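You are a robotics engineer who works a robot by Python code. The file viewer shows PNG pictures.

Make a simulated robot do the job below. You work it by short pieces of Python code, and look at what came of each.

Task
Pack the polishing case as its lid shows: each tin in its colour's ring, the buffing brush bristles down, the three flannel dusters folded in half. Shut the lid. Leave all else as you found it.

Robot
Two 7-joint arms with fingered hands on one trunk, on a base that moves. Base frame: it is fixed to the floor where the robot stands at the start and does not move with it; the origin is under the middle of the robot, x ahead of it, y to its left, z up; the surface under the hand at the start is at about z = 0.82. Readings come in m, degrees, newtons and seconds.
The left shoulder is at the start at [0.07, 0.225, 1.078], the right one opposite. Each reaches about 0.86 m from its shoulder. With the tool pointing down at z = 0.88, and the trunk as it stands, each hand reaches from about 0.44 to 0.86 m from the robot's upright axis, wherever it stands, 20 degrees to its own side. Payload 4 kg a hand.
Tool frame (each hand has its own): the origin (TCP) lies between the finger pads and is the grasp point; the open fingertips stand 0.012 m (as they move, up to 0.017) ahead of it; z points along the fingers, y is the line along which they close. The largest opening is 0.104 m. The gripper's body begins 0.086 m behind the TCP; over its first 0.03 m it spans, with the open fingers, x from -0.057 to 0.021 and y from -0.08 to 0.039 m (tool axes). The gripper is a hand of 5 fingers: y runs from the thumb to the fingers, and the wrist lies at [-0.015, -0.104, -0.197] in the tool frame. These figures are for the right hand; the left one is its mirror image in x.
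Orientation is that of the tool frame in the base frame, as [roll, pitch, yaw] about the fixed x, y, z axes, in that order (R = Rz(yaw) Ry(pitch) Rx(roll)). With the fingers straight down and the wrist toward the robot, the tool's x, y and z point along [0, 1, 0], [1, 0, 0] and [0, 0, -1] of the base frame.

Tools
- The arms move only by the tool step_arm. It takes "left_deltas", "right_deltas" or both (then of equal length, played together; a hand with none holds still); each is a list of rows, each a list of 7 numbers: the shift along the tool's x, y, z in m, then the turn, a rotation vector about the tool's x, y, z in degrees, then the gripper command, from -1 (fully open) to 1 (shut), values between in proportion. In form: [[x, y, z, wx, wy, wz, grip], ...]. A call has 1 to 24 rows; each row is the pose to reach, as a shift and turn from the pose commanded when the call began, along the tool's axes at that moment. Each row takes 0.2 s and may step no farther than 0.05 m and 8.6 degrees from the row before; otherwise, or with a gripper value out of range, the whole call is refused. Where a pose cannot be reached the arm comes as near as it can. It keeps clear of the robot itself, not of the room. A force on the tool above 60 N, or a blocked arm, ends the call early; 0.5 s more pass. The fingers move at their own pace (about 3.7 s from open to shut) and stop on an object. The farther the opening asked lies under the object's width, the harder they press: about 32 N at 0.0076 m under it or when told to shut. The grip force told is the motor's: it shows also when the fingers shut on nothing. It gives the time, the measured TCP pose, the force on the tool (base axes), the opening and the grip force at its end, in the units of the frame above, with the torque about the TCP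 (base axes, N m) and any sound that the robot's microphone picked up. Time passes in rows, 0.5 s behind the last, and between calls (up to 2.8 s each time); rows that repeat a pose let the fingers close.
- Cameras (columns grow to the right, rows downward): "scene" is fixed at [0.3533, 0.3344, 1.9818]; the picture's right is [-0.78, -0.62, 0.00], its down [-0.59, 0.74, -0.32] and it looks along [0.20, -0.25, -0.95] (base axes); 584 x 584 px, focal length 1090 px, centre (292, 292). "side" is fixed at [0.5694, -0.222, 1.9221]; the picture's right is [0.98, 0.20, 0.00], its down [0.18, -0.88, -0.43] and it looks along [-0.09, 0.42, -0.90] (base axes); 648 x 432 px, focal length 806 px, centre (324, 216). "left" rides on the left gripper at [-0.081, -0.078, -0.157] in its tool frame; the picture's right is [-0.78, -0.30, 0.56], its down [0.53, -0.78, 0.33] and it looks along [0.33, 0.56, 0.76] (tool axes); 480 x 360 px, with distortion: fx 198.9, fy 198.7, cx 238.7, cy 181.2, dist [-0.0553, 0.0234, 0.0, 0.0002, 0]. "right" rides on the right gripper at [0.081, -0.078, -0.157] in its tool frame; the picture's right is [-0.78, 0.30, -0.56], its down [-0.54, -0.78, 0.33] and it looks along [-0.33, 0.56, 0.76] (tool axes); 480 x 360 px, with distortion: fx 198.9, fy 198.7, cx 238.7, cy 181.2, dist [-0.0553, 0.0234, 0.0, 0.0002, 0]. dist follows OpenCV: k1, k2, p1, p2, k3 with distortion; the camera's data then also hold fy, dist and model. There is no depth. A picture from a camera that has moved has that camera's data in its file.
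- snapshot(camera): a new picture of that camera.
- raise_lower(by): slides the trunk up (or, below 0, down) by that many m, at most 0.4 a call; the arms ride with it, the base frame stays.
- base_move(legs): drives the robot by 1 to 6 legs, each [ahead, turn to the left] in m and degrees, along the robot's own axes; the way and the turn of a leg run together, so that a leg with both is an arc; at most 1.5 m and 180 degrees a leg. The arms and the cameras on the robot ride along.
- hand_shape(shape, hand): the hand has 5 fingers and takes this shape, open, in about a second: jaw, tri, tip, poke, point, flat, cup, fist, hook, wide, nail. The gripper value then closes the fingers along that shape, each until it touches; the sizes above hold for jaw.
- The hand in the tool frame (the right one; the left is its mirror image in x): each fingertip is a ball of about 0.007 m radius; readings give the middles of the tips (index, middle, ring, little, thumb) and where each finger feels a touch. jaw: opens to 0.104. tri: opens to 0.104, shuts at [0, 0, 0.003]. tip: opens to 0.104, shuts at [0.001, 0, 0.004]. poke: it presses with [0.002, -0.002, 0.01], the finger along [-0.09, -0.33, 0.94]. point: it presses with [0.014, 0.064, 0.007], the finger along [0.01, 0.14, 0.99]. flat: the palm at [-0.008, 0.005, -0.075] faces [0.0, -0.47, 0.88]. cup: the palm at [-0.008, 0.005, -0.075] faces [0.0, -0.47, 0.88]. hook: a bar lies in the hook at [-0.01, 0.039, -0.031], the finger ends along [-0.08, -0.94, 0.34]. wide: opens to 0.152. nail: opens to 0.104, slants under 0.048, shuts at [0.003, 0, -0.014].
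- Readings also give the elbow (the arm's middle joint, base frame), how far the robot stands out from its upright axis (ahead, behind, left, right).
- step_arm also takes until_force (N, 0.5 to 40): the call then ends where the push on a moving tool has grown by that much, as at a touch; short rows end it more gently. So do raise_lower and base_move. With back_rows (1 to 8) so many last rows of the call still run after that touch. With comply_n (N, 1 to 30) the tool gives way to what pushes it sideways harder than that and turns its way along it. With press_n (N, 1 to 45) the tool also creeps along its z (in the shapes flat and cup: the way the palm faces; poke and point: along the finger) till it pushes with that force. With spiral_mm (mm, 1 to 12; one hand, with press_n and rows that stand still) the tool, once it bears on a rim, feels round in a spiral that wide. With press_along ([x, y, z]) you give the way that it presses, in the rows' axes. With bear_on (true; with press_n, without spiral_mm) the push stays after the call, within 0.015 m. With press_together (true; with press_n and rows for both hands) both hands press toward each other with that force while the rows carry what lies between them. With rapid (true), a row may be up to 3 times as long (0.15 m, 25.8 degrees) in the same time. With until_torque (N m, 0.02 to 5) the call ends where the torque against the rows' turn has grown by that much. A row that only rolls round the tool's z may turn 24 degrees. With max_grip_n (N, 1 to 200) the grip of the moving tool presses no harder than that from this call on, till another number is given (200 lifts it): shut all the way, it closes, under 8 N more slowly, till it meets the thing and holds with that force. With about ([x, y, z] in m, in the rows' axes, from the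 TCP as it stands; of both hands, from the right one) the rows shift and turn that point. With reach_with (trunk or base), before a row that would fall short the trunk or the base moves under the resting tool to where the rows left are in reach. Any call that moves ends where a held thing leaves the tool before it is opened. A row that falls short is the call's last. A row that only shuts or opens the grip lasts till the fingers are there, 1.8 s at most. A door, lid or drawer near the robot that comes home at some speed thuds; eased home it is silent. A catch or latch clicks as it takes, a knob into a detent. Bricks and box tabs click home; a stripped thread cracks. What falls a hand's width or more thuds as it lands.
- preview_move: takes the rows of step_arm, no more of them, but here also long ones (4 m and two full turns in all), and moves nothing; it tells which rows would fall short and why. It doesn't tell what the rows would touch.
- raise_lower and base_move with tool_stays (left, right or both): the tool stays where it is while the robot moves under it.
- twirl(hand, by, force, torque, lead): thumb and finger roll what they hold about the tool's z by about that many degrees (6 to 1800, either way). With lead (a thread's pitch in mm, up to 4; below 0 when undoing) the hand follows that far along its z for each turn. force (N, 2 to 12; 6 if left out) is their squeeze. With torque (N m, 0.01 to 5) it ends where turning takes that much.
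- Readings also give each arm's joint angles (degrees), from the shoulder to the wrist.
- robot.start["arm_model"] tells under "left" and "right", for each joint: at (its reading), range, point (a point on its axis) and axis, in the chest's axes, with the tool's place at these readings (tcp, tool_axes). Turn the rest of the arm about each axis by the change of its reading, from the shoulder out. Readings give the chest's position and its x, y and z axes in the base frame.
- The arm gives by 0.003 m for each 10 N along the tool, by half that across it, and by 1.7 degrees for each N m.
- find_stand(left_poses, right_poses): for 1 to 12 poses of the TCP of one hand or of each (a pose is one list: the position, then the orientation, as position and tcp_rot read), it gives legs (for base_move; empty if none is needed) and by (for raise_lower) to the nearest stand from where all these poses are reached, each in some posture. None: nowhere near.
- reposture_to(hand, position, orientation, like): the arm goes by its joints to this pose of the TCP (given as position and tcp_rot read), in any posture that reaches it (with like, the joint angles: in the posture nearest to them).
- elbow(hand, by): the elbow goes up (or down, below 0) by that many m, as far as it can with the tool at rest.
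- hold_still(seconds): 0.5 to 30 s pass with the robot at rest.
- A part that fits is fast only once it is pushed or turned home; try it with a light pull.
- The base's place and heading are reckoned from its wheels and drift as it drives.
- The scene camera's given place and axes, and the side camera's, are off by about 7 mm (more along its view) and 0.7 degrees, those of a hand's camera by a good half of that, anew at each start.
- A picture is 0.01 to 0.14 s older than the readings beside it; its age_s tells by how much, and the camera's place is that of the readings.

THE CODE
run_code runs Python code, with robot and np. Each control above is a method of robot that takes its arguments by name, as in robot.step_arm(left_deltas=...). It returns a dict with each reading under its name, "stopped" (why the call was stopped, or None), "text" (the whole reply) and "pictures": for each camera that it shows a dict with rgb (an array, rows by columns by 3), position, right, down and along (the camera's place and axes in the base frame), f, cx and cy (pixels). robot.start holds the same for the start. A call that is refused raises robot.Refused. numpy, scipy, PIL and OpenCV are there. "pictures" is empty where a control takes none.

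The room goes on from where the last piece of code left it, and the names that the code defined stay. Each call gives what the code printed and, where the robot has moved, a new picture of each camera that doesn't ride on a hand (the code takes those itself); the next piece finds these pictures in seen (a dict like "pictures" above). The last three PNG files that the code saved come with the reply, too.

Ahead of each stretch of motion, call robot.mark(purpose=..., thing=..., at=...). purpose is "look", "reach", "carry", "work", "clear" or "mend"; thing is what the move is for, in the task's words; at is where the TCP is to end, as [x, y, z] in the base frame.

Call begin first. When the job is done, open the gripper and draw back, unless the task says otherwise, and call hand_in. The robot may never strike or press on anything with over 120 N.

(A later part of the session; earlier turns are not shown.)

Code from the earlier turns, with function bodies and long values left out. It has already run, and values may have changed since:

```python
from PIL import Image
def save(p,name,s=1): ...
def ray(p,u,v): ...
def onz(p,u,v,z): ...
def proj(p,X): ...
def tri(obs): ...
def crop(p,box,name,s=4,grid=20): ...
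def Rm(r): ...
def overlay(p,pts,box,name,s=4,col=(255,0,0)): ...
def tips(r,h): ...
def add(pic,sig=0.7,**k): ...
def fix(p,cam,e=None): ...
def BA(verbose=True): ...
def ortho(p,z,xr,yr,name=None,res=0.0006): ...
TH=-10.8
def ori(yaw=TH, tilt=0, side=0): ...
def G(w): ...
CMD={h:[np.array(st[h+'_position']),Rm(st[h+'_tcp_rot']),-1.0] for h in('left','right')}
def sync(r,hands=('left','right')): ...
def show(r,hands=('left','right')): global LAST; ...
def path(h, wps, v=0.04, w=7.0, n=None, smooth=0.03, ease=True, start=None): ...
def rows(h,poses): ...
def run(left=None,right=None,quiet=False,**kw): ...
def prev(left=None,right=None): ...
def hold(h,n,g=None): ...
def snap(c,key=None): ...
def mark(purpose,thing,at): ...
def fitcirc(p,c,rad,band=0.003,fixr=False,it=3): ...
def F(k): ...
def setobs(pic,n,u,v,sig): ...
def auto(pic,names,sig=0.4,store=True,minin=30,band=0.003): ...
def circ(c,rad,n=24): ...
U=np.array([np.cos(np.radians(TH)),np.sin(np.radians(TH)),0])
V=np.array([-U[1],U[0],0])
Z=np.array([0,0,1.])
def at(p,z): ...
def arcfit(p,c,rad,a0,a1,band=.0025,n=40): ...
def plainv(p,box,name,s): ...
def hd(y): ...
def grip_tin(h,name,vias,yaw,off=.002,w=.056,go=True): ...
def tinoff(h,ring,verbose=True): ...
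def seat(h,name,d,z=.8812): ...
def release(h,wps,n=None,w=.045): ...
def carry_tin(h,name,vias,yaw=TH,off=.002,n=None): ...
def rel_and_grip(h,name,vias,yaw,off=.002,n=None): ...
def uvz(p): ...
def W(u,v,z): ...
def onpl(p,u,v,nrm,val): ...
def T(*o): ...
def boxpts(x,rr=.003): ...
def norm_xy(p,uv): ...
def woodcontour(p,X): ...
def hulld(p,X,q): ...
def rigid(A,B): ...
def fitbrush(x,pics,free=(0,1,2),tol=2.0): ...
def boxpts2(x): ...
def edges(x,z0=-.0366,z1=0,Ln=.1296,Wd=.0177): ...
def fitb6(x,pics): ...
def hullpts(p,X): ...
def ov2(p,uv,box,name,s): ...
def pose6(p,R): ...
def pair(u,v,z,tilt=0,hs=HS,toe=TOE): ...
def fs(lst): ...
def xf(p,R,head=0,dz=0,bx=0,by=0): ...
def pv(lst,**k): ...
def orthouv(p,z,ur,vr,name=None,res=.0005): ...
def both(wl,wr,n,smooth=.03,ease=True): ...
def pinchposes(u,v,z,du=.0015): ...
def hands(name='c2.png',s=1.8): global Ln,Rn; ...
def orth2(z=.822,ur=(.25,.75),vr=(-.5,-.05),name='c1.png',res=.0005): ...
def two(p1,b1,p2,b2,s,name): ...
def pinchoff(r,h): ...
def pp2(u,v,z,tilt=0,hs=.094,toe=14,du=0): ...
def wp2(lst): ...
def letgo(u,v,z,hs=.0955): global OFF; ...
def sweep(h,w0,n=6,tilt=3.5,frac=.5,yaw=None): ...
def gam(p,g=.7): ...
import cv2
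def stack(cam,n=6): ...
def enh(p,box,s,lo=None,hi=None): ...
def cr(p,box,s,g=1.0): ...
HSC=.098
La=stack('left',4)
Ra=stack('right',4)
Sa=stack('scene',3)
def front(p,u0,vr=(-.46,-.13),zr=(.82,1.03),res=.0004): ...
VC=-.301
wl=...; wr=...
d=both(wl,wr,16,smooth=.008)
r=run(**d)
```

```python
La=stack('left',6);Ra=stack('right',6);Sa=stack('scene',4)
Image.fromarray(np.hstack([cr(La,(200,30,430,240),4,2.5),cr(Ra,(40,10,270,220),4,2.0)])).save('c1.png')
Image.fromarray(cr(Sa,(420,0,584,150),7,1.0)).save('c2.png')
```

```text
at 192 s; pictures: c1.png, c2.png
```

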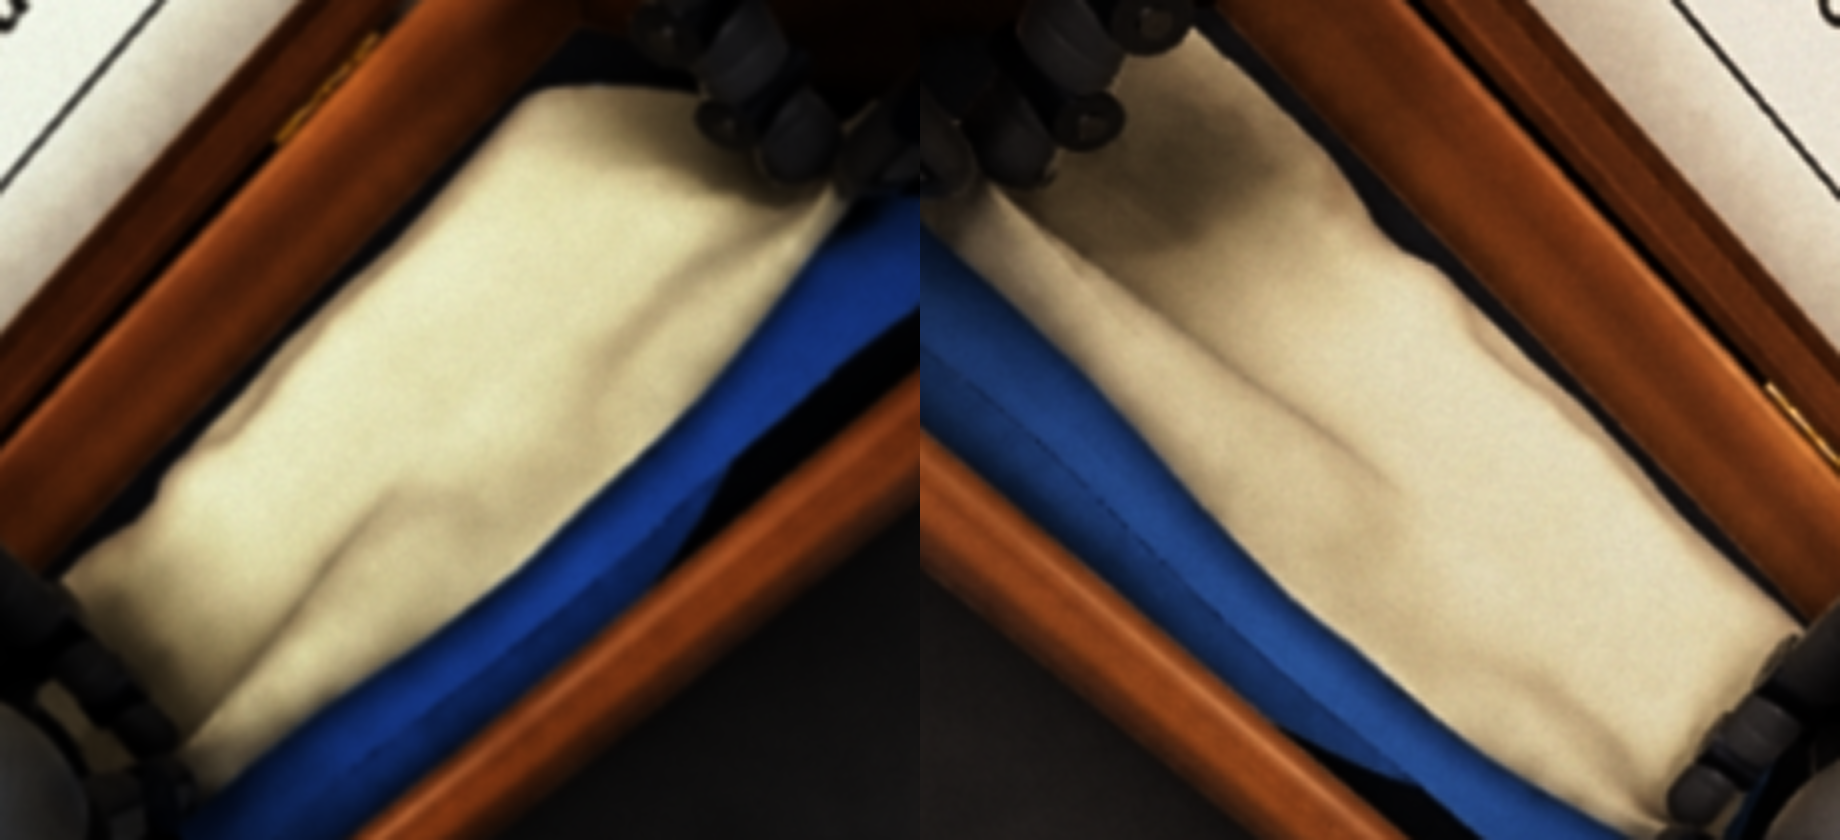

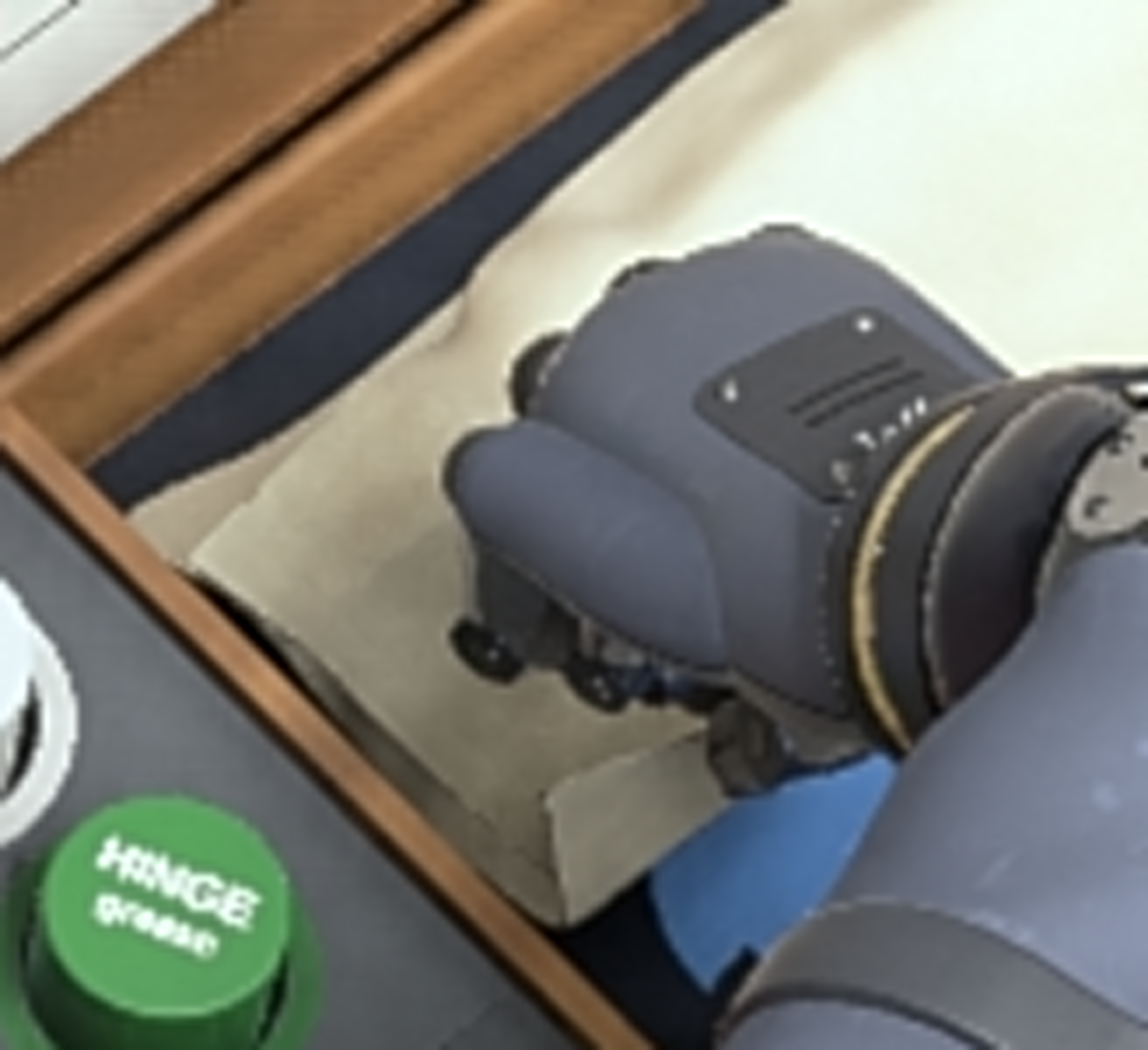

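```python
wl,wr=wp2([(.585,VC,.852,-3,HSC,12)])
d=both(wl,wr,3)
mark('carry','cream flannel duster',d['left'][-1][0])
out={}
(pl,Rl),(pr,Rr)=pair(.545,-.265,.95,tilt=0,hs=.105,toe=10)
for h,pe,Re,w in(('left',pl,Rl,.04),('right',pr,Rr,.034)):
    p,R,g=d[h][-1]
    a=path(h,[(p+.004*U+.001*Z,R,G(.024))],n=4,ease=False,start=d[h][-1])
    b=path(h,[(p+.008*U+.05*Z,R,G(.028)),(pe,Re,G(w))],n=8,smooth=.02,start=a[-1])
    out[h]=a+b
r=run(**d,quiet=True)
if not r['stopped']:
    mark('clear','cream flannel duster',pl)
    r=run(**out)
else: show(r)
hands();orth2(z=.84,ur=(.5,.75))
```

```text
t 195.9 stopped None
left [0.5061, -0.2595, 0.9493] [-179.8, 0.0, 69.1] F [1.1, -0.9, 1.0] w 0.0406 gf 0.0 q [98.2, -2.9, -87.2, 80.3, 62.1, -84.0, 75.6] elb [0.426, 0.101, 1.124]
right [0.4657, -0.4663, 0.9484] [-179.8, 0.0, 89.0] F [0.4, -0.9, 1.2] w 0.0343 gf 0.1 q [89.7, 72.9, -77.3, 104.3, -100.1, 67.6, -158.2] elb [0.07, -0.562, 1.081]
at 196 s; pictures: scene, side, c2.png, c1.png
```

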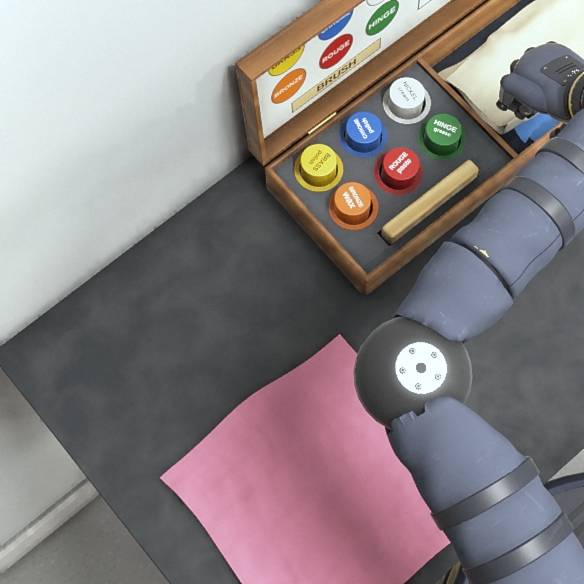

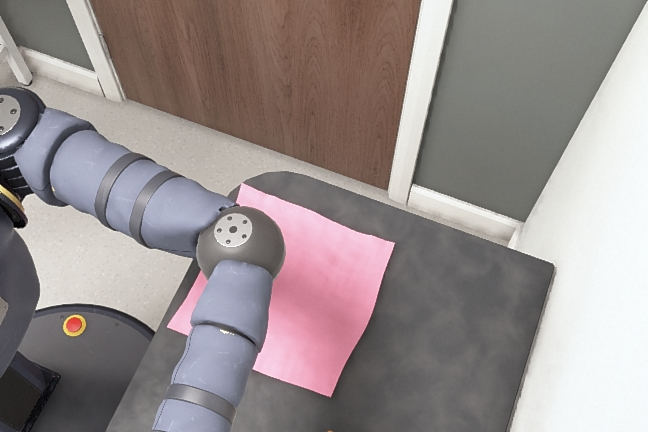

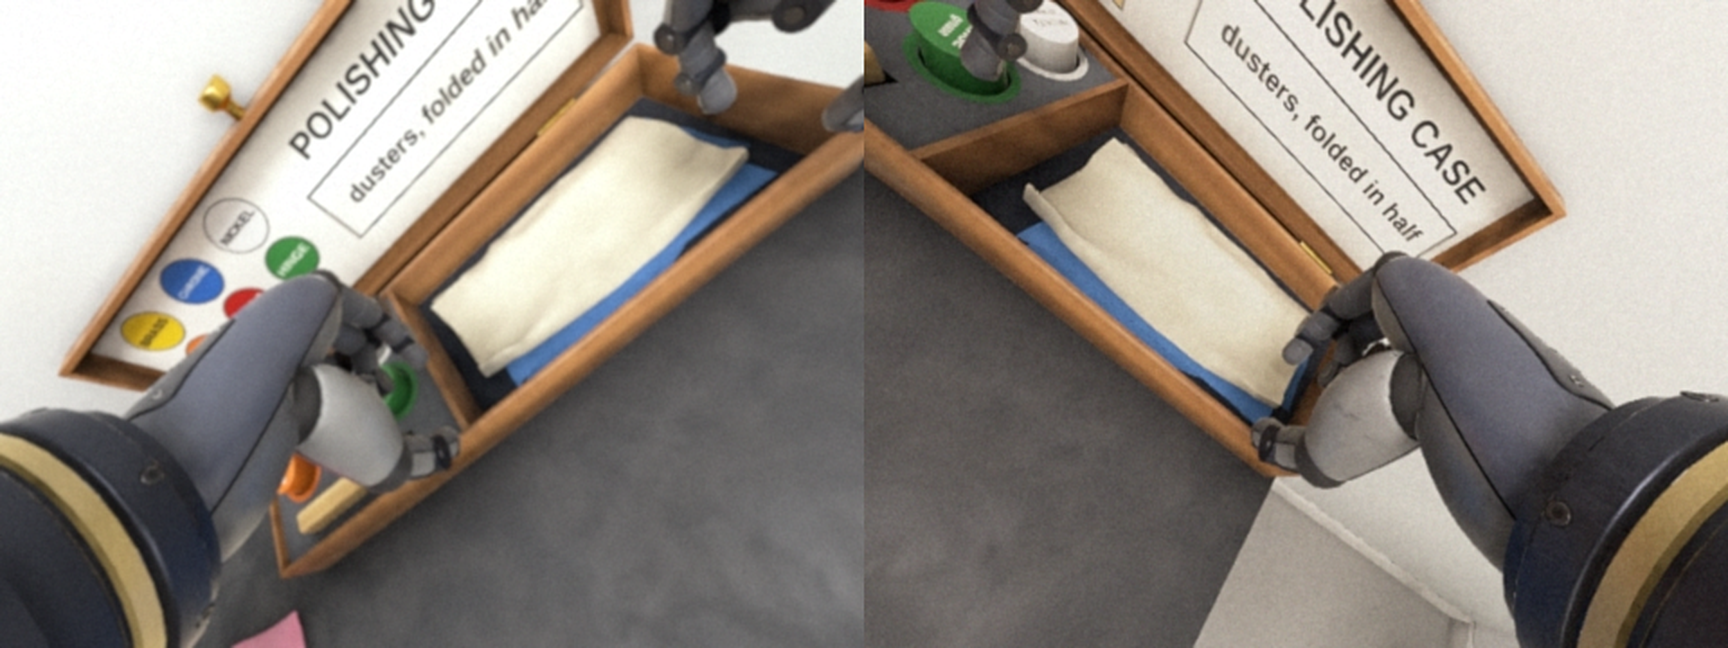

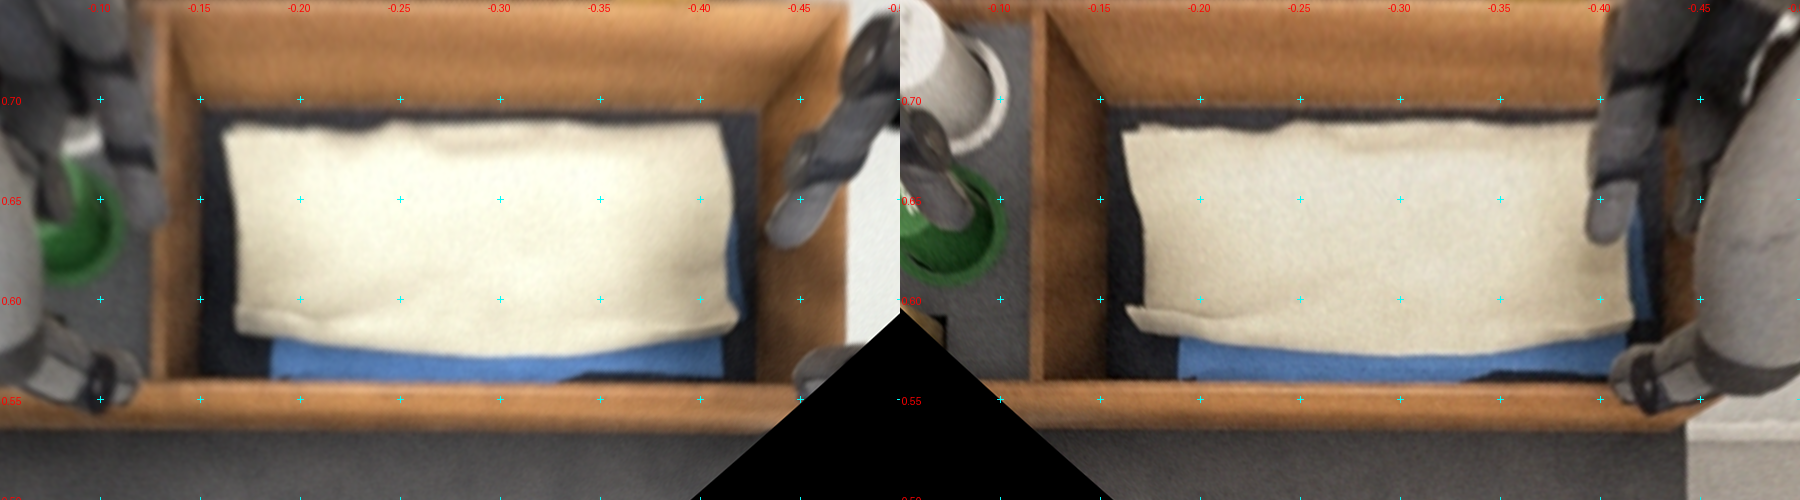

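```python
Sa=stack('scene',2);Da=stack('side',2)
for p in(Sa,Da):p['rgb']=p['rgb'].astype(np.uint8)
a=orthouv(Sa,.823,(.25,.56),(.10,.42));b=orthouv(Da,.823,(.25,.56),(.10,.42))
two_=Image.new('RGB',(a.width*2,a.height));two_.paste(a,(0,0));two_.paste(b,(a.width,0));two_.save('c1.png')
OFF={'left':np.zeros(3),'right':np.zeros(3)}
Rl=ori(TH-12,0);Rr=ori(TH+5,1.0)
pl=W(.396,.358,.8345);pr=W(.402,.160,.836)
wl=[(W(.45,.12,.955),Rl,G(.044)),(W(.405,.33,.92),Rl,None),(at(pl,.87),Rl,None),(pl,Rl,None)]
wr=[(W(.45,-.09,.955),ori(TH+10,0),G(.032)),(W(.41,.125,.92),Rr,None),(at(pr,.87),Rr,None),(pr,Rr,None)]
d=both(wl,wr,21,smooth=.04)
_=prev(**d)
```

```text
every row is in reach
left fingertips at the last pose, as now bent (base frame): [[0.482, 0.267, 0.829], [0.457, 0.287, 0.88], [0.461, 0.303, 0.888], [0.464, 0.314, 0.895], [0.432, 0.288, 0.83]]
right fingertips at the last pose, as now bent (base frame): [[0.449, 0.08, 0.83], [0.419, 0.073, 0.881], [0.414, 0.058, 0.889], [0.412, 0.047, 0.896], [0.4, 0.084, 0.83]]
at 196 s; pictures: scene, side, c1.png
```

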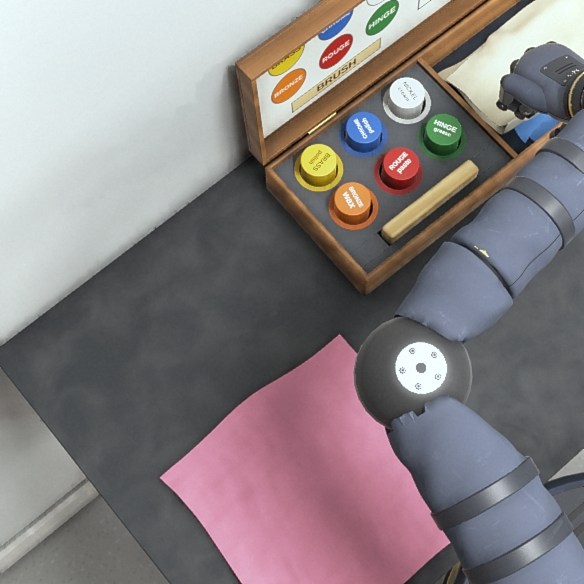

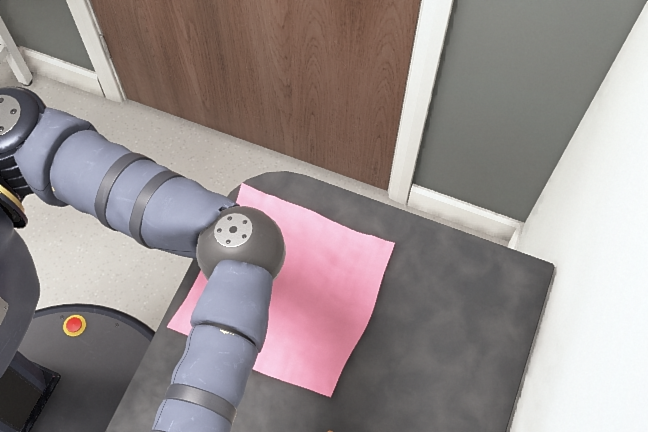

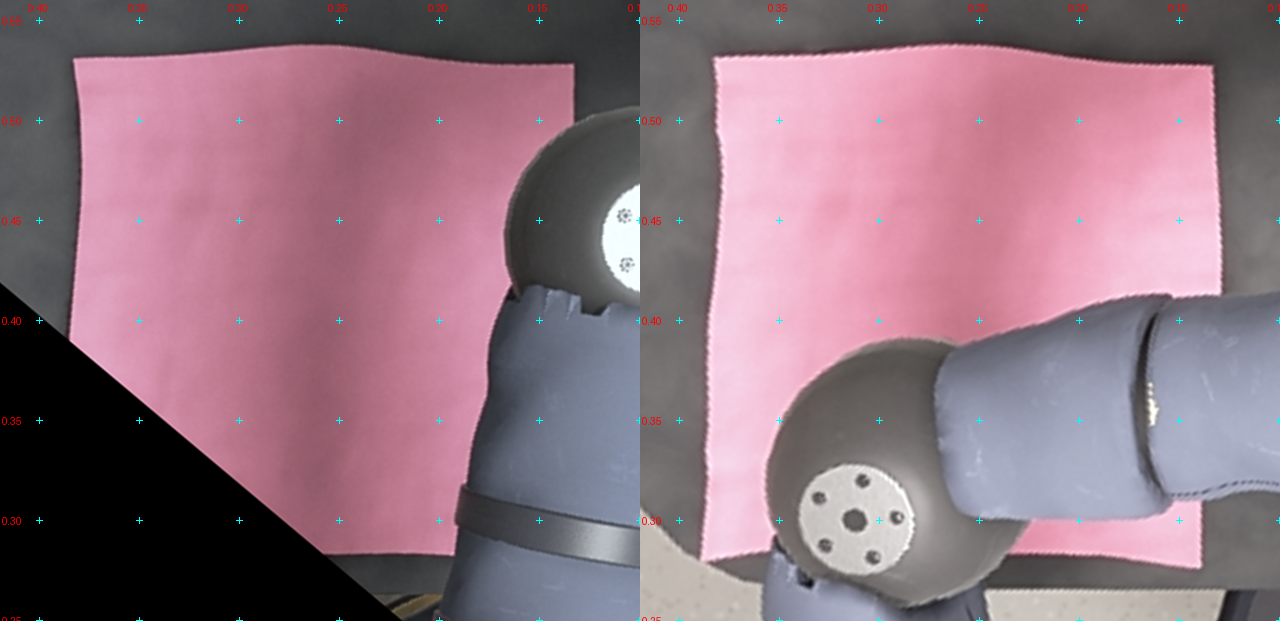

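```python
pl=W(.396,.357,.8345);pr=W(.402,.157,.836)
wl=[(W(.45,.12,.955),Rl,G(.044)),(W(.405,.33,.92),Rl,None),(at(pl,.87),Rl,None),(pl,Rl,None)]
wr=[(W(.45,-.09,.955),ori(TH+10,0),G(.033)),(W(.41,.125,.92),Rr,None),(at(pr,.87),Rr,None),(pr,Rr,None)]
d=both(wl,wr,21,smooth=.04)
mark('reach','pink flannel duster',pl)
r=run(**d)
for h in('left','right'): print(h,uvz(r[h+'_position']),r[h+'_fingertips'][0],r[h+'_fingertips'][4])
hands();orth2(z=.823,ur=(.25,.58),vr=(.06,.46))
```

```text
t 200.5 stopped None
left [0.4572, 0.277, 0.8328] [180.0, 0.0, 67.2] F [1.8, 1.0, 1.0] w 0.0439 gf 0.1 q [84.4, 101.6, -95.8, 134.5, 64.6, -47.8, 30.9] elb [0.138, 0.535, 1.08]
right [0.424, 0.0787, 0.8338] [178.8, 0.1, 84.2] F [-1.4, 1.4, 0.5] w 0.0343 gf 0.0 q [85.1, -8.8, -95.2, 103.2, -132.5, 97.4, -75.3] elb [0.351, -0.233, 1.048]
left [0.3972 0.3578 0.8328] [-0.001, 0.029, 0.0036] [-0.0002, -0.0297, 0.0036]
right [0.4017 0.1568 0.8338] [0.0007, 0.0234, 0.0035] [0.0007, -0.0247, 0.0031]
at 201 s; pictures: scene, side, c2.png, c1.png
```

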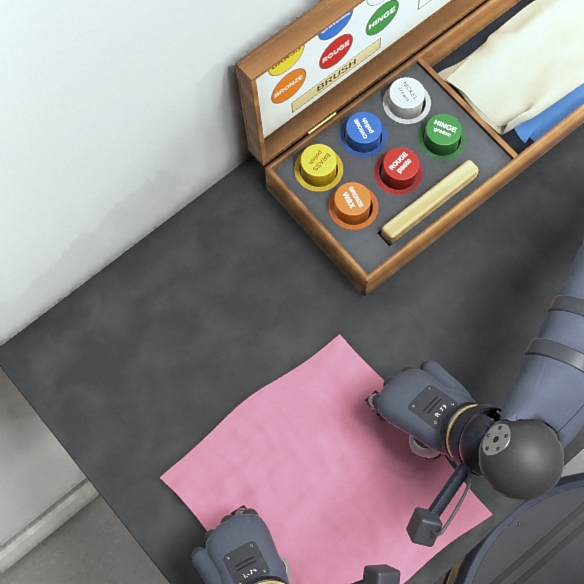

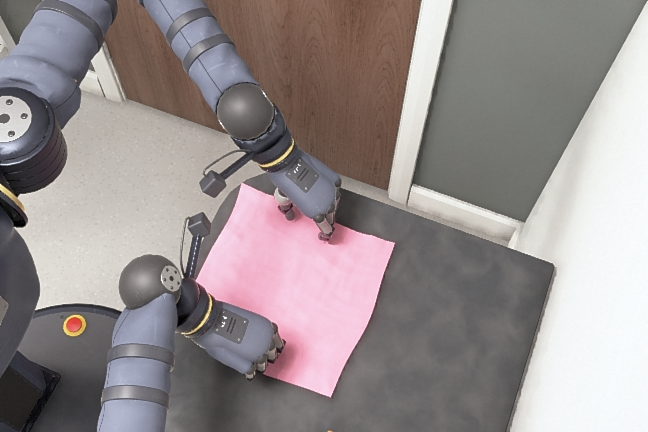

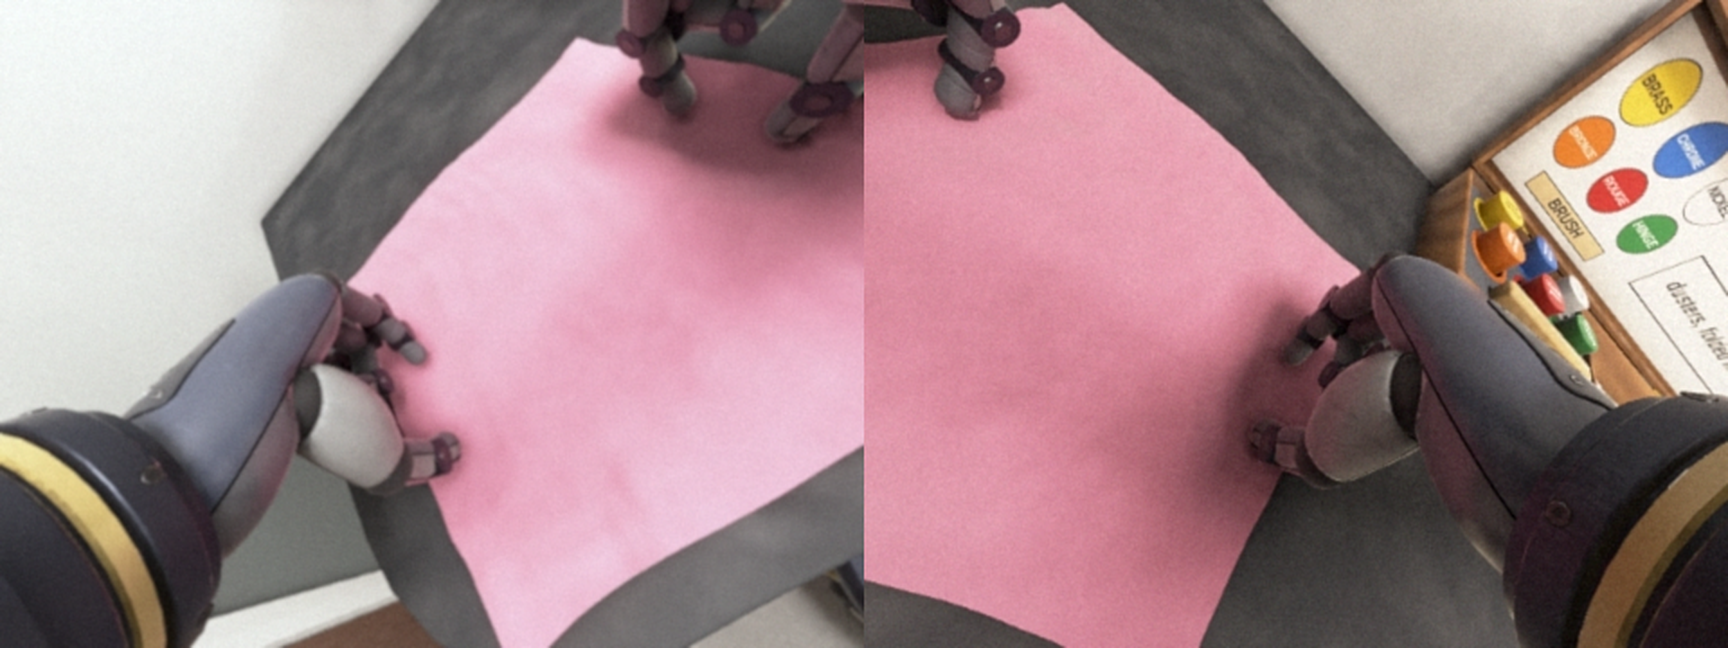

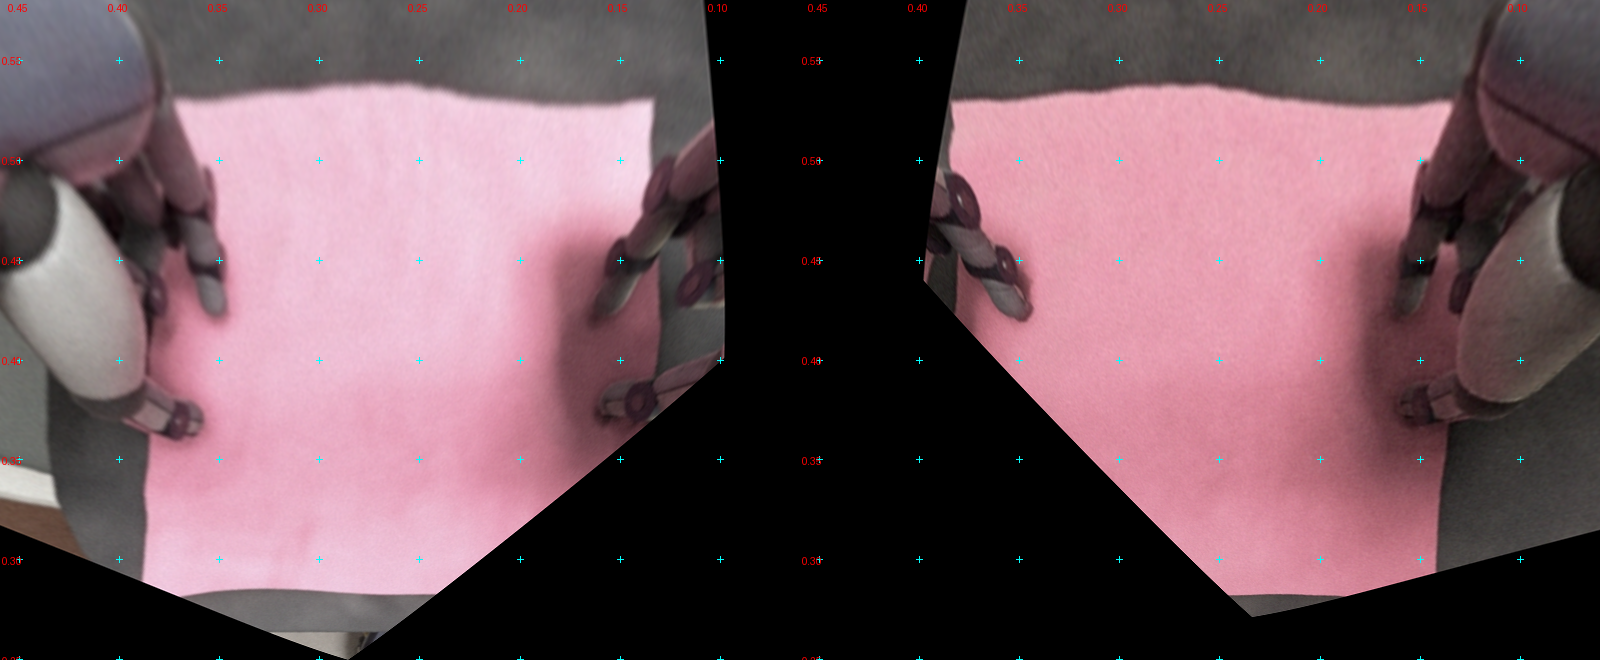

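```python
c,R,g=CMD['right'];w0=.033
c=c-.001*Z
pp=[(c,R,g)]*4
n=7
for i in range(1,n+1):
    pp.append((c,ori(TH+5+7*i/n,1.0),min(G(w0*(1-i/n)),.97)))
pp+= [pp[-1]]*2
mark('work','pink flannel duster',at(c,.832))
r=run(right=pp,press_n=5,max_grip_n=8)
print(uvz(r['right_position']),r['right_fingertips'])
hands();orth2(z=.823,ur=(.25,.58),vr=(.06,.46))
```

```text
t 203.3 stopped None
right [0.4236, 0.0795, 0.8331] [179.1, -0.3, 91.2] F [-2.5, 2.2, 4.5] w 0.0084 gf 0.1 q [85.7, -6.5, -95.7, 105.2, -132.9, 92.1, -80.5] elb [0.351, -0.247, 1.051]
[0.4012 0.1575 0.8331] [[0.0022, 0.0029, 0.004], [-0.0088, -0.0035, -0.0469], [-0.0244, -0.0077, -0.055], [-0.0376, -0.0086, -0.0618], [0.0005, -0.0197, 0.0029]]
at 203 s; pictures: scene, side, c2.png, c1.png
```

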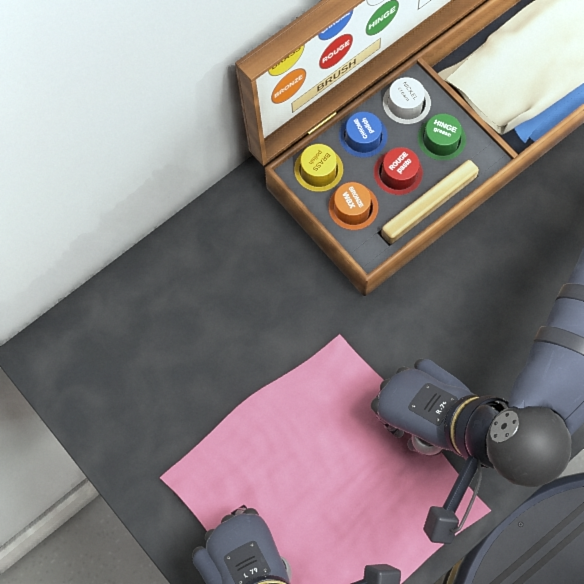

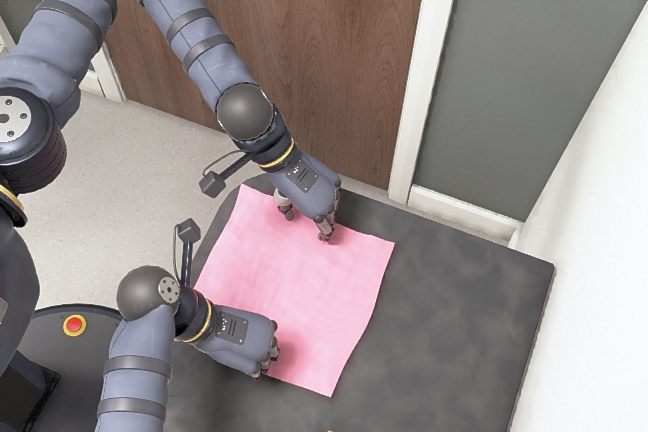

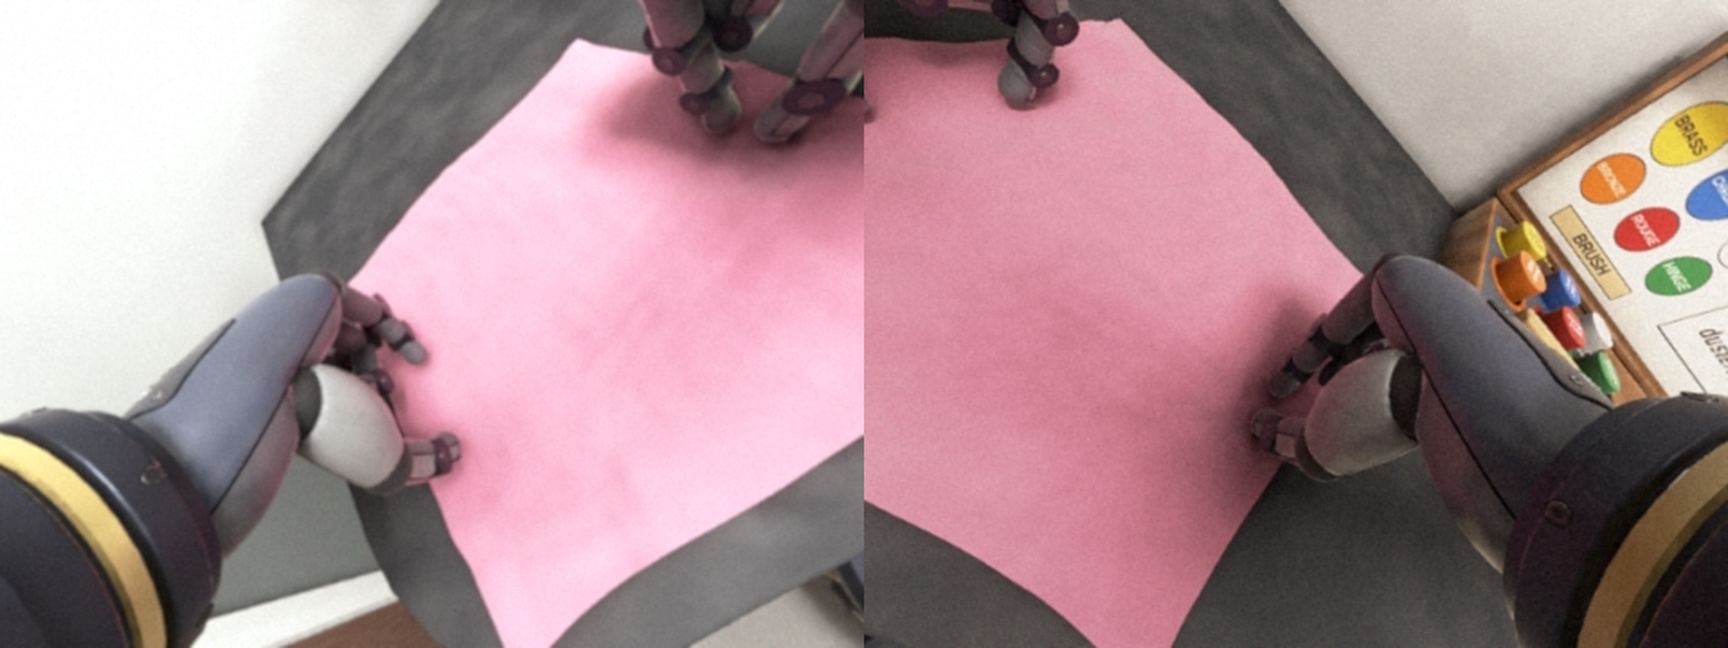

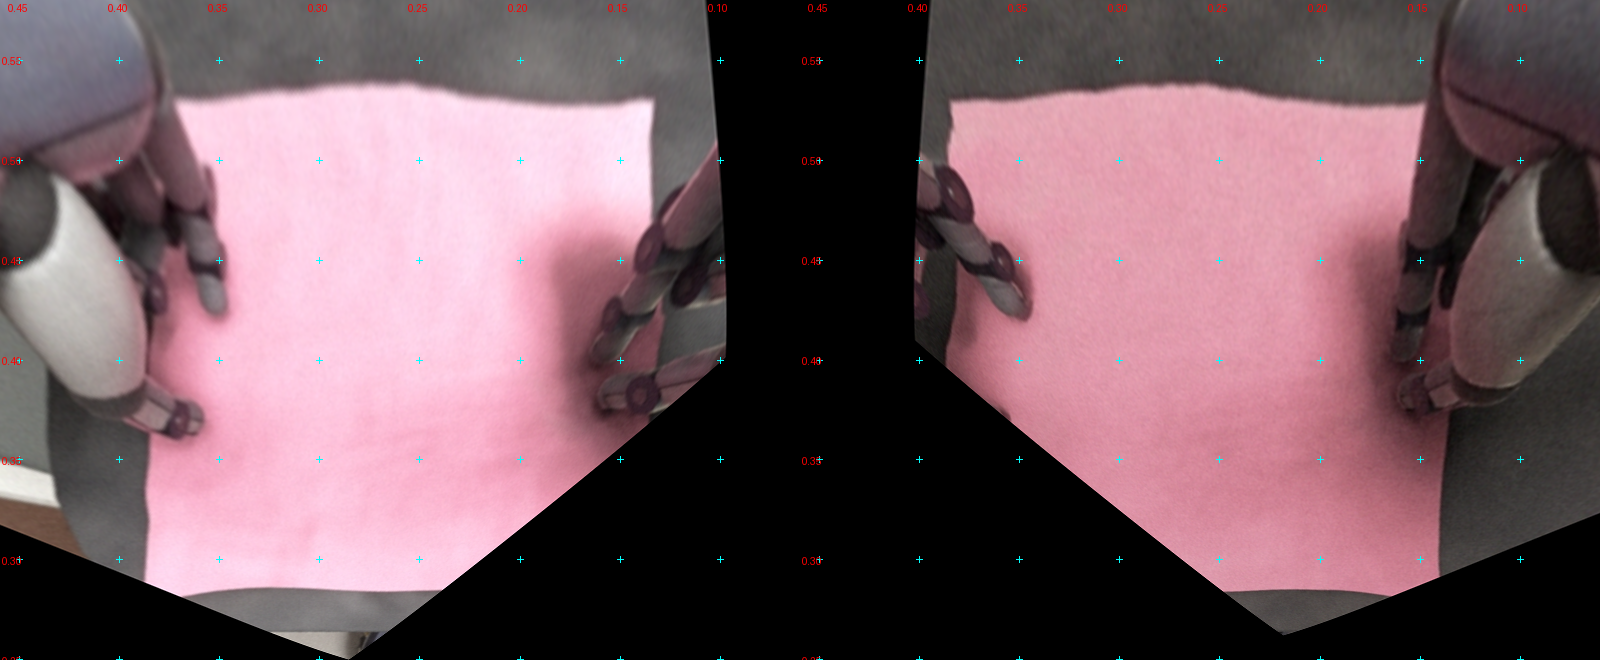

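```python
Rr=ori(TH+10,-.3);pr=W(.389,.153,.8345)
c=CMD['right'][0]
p=path('right',[(at(c,.8385),None,G(.046)),(at(pr,.8385),Rr,None),(pr,Rr,None)],n=6,smooth=.002,ease=False)
mark('mend','pink flannel duster',pr)
r=run(right=p,max_grip_n=10)
print(uvz(r['right_position']),r['right_fingertips'])
a=sweep('left',.044,n=8,tilt=0,frac=.5);b=sweep('right',.046,n=8,tilt=-.3,frac=.5,yaw=TH+10)
a[-1]=(a[-1][0],a[-1][1],1.0)
b=[(p_,(R_ if i<4 else ori(TH+10+3*min(i-3,8)/8,-.3)),min(g_,.97)) for i,(p_,R_,g_) in enumerate(b)]
if r['right_gripper_width']>.04:
    mark('work','pink flannel duster',a[-1][0])
    r=run(left=a,right=b,press_n=7.5,max_grip_n=11)
    for h in('left','right'): print(h,uvz(r[h+'_position']),r[h+'_fingertips'][0],r[h+'_fingertips'][4])
hands();orth2(z=.823,ur=(.25,.58),vr=(.06,.46))
```

```text
t 205.4 stopped None
right [0.4112, 0.0764, 0.8329] [180.0, 0.4, 89.3] F [-1.9, 0.1, 2.3] w 0.0439 gf 0.1 q [82.4, -6.9, -93.2, 106.5, -134.2, 97.6, -80.4] elb [0.349, -0.244, 1.033]
[0.3896 0.1521 0.8329] [[0.0002, 0.0298, 0.0045], [-0.0088, -0.0035, -0.0469], [-0.0244, -0.0077, -0.055], [-0.0376, -0.0086, -0.0618], [0.0004, -0.0316, 0.0035]]
off target {'left': array([-0.0009,  0.0001, -0.0048])}
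t 208.5 stopped None
left [0.4753, 0.268, 0.8297] [180.0, -0.1, 67.2] F [-3.9, 1.5, 7.2] w 0.0122 gf 11.3 q [83.9, 97.0, -95.3, 131.6, 63.5, -48.4, 33.0] elb [0.164, 0.532, 1.077]
right [0.4313, 0.0774, 0.8327] [-179.5, 0.2, 92.0] F [-7.7, 0.5, 8.7] w 0.011 gf 0.0 q [83.1, -5.7, -93.0, 103.1, -133.5, 92.5, -85.7] elb [0.349, -0.251, 1.036]
left [0.4167 0.3523 0.8297] [-0.0037, 0.0016, -0.0004] [-0.0007, -0.0085, 0.0012]
right [0.4092 0.1568 0.8327] [0.0016, 0.0019, 0.0036] [0.0014, -0.0269, 0.0038]
at 209 s; pictures: scene, side, c2.png, c1.png
```

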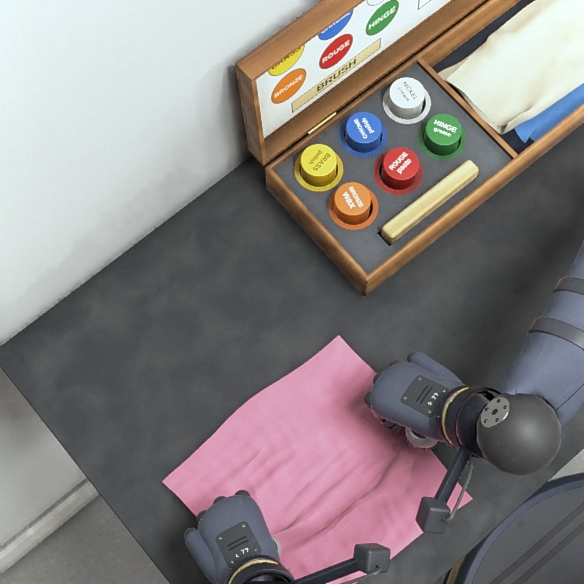

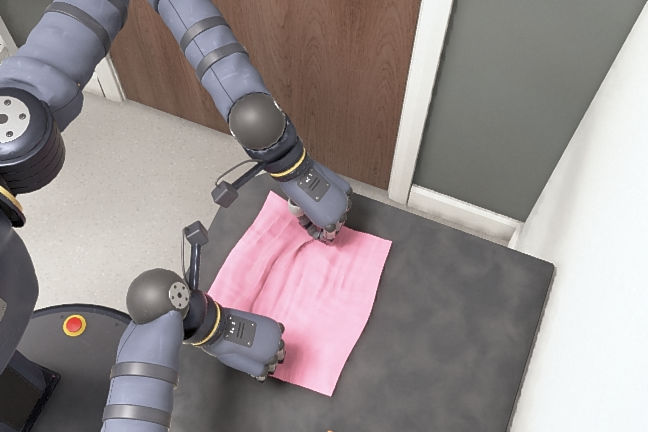

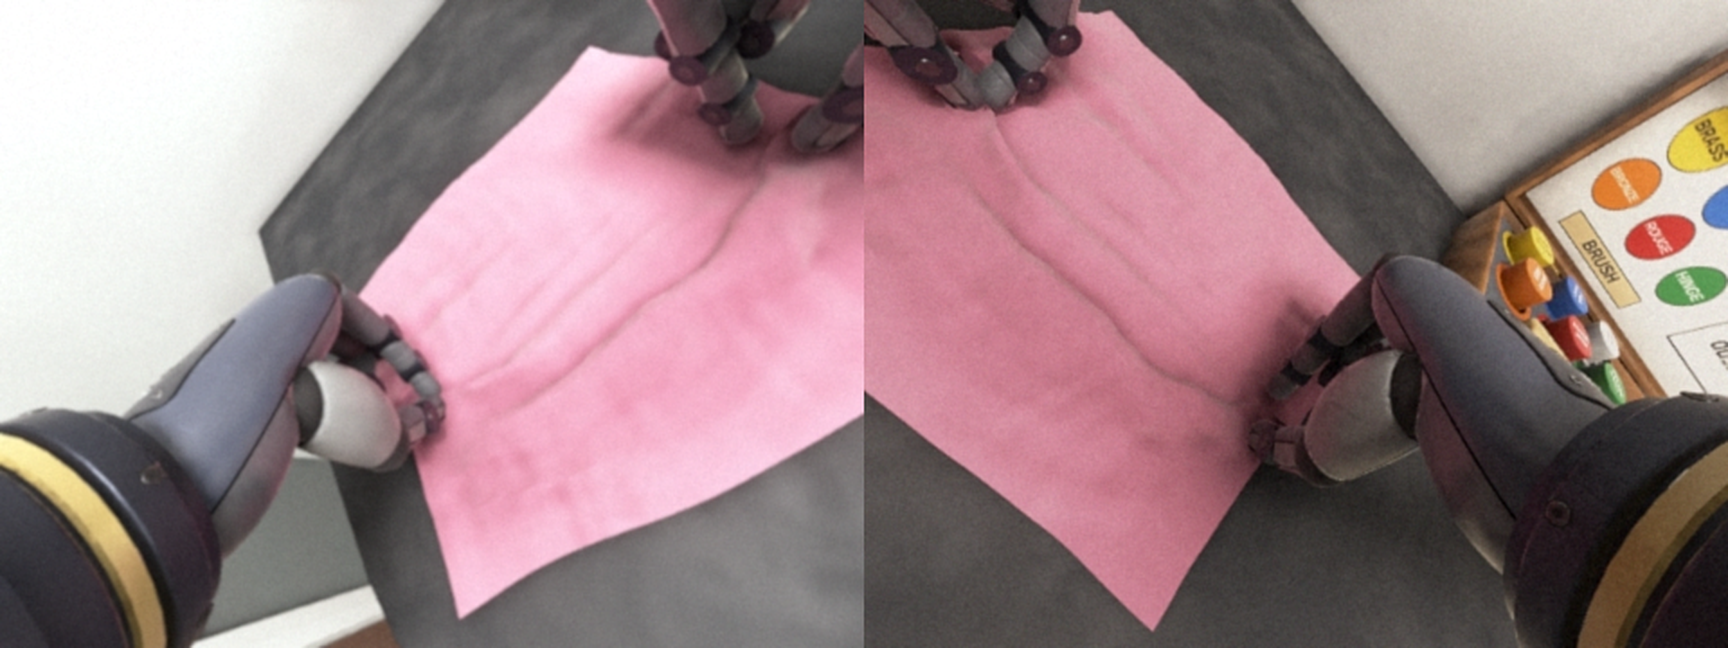

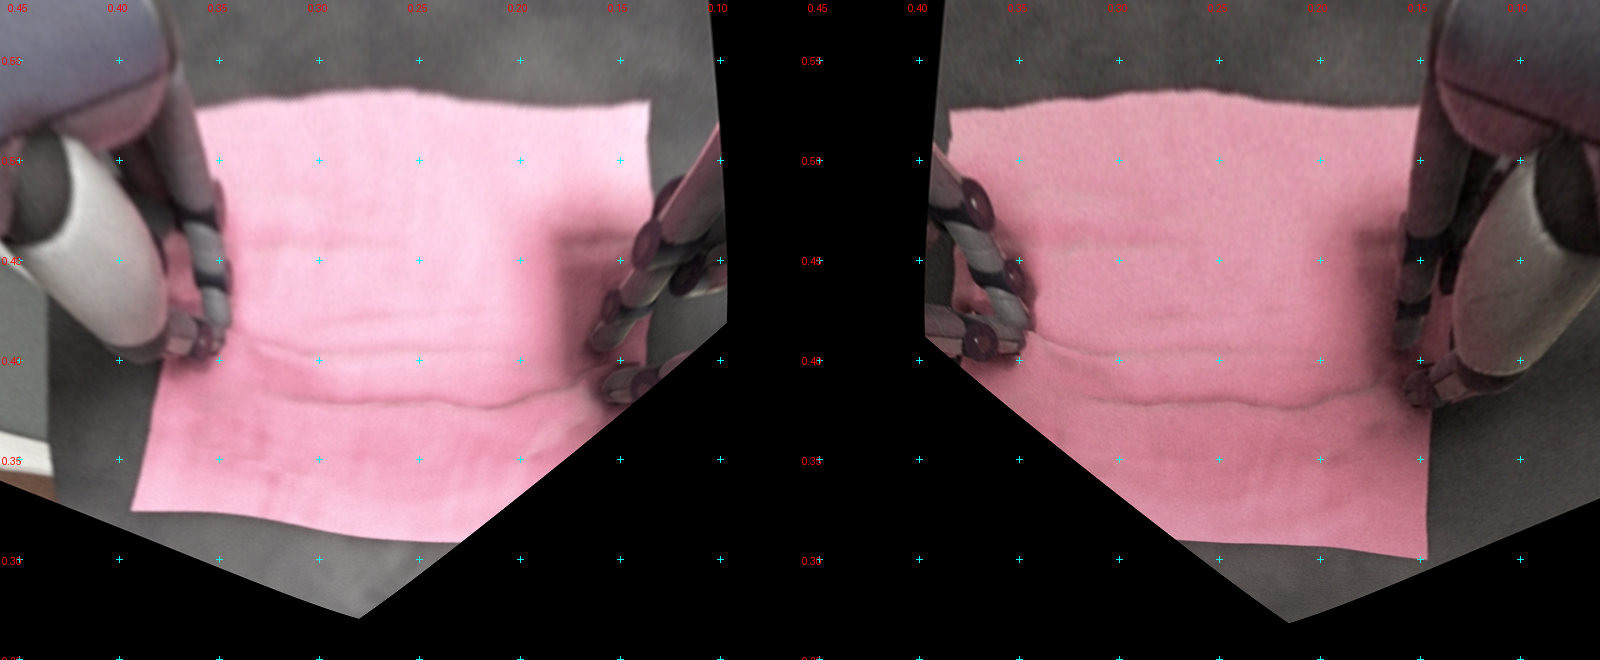

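```python
La=stack('left',6);Ra=stack('right',6);Da=stack('side',4);Sa=stack('scene',3)
Image.fromarray(np.hstack([cr(Ra,(10,0,130,110),7,1.3),cr(La,(190,170,310,280),7,2.0)])).save('c1.png')
Image.fromarray(np.hstack([cr(La,(360,20,480,130),7,1.3),cr(Ra,(160,170,280,280),7,1.0)])).save('c2.png')
Image.fromarray(cr(Da,(260,180,380,280),8,1.5)).save('c3.png')
print(r['text'])
```

```text
clock: 208.5
left_position: [0.4753, 0.268, 0.8297]
left_tcp_rot: [180.0, -0.1, 67.2]
left_wrist_force: [-3.9, 1.5, 7.2]
left_torque: [-0.12, 0.07, -0.16]
left_gripper_width: 0.0122
left_grasp_force: 11.3
left_shape: tip
left_fingertips: [[-0.0037, 0.0016, -0.0004], [0.0077, -0.0025, -0.0583], [0.0247, -0.0044, -0.0645], [0.0369, -0.0062, -0.0702], [-0.0007, -0.0085, 0.0012]]
left_joint angles: [83.9, 97.0, -95.3, 131.6, 63.5, -48.4, 33.0]
left_elbow: [0.164, 0.532, 1.077]
right_position: [0.4313, 0.0774, 0.8327]
right_tcp_rot: [-179.5, 0.2, 92.0]
right_wrist_force: [-7.7, 0.5, 8.7]
right_torque: [-0.05, -0.32, -0.06]
right_gripper_width: 0.011
right_grasp_force: 0.0
right_shape: tip
right_fingertips: [[0.0016, 0.0019, 0.0036], [-0.0089, -0.0034, -0.0478], [-0.0242, -0.0077, -0.0559], [-0.0359, -0.0082, -0.0623], [0.0014, -0.0269, 0.0038]]
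right_joint angles: [83.1, -5.7, -93.0, 103.1, -133.5, 92.5, -85.7]
right_elbow: [0.349, -0.251, 1.036]
left joints allow a turn about the tool's z of: [210.0, -120.0]
right joints allow a turn about the tool's z of: [50.0, -70.0]
trunk travel left (down, up): [-0.572, 0.368]
robot x, y, heading: [-0.0017, -0.0004, -12.1]
stands out: [0.46, 0.27, 0.62, 0.31]
chest position: [-0.0022, 0.0001, 1.0768]
chest axes: [[0.9779, -0.2092, 0.0022], [0.2092, 0.9779, 0.0004], [-0.0022, 0.0001, 1.0]]
at 209 s; pictures: c1.png, c2.png, c3.png
```

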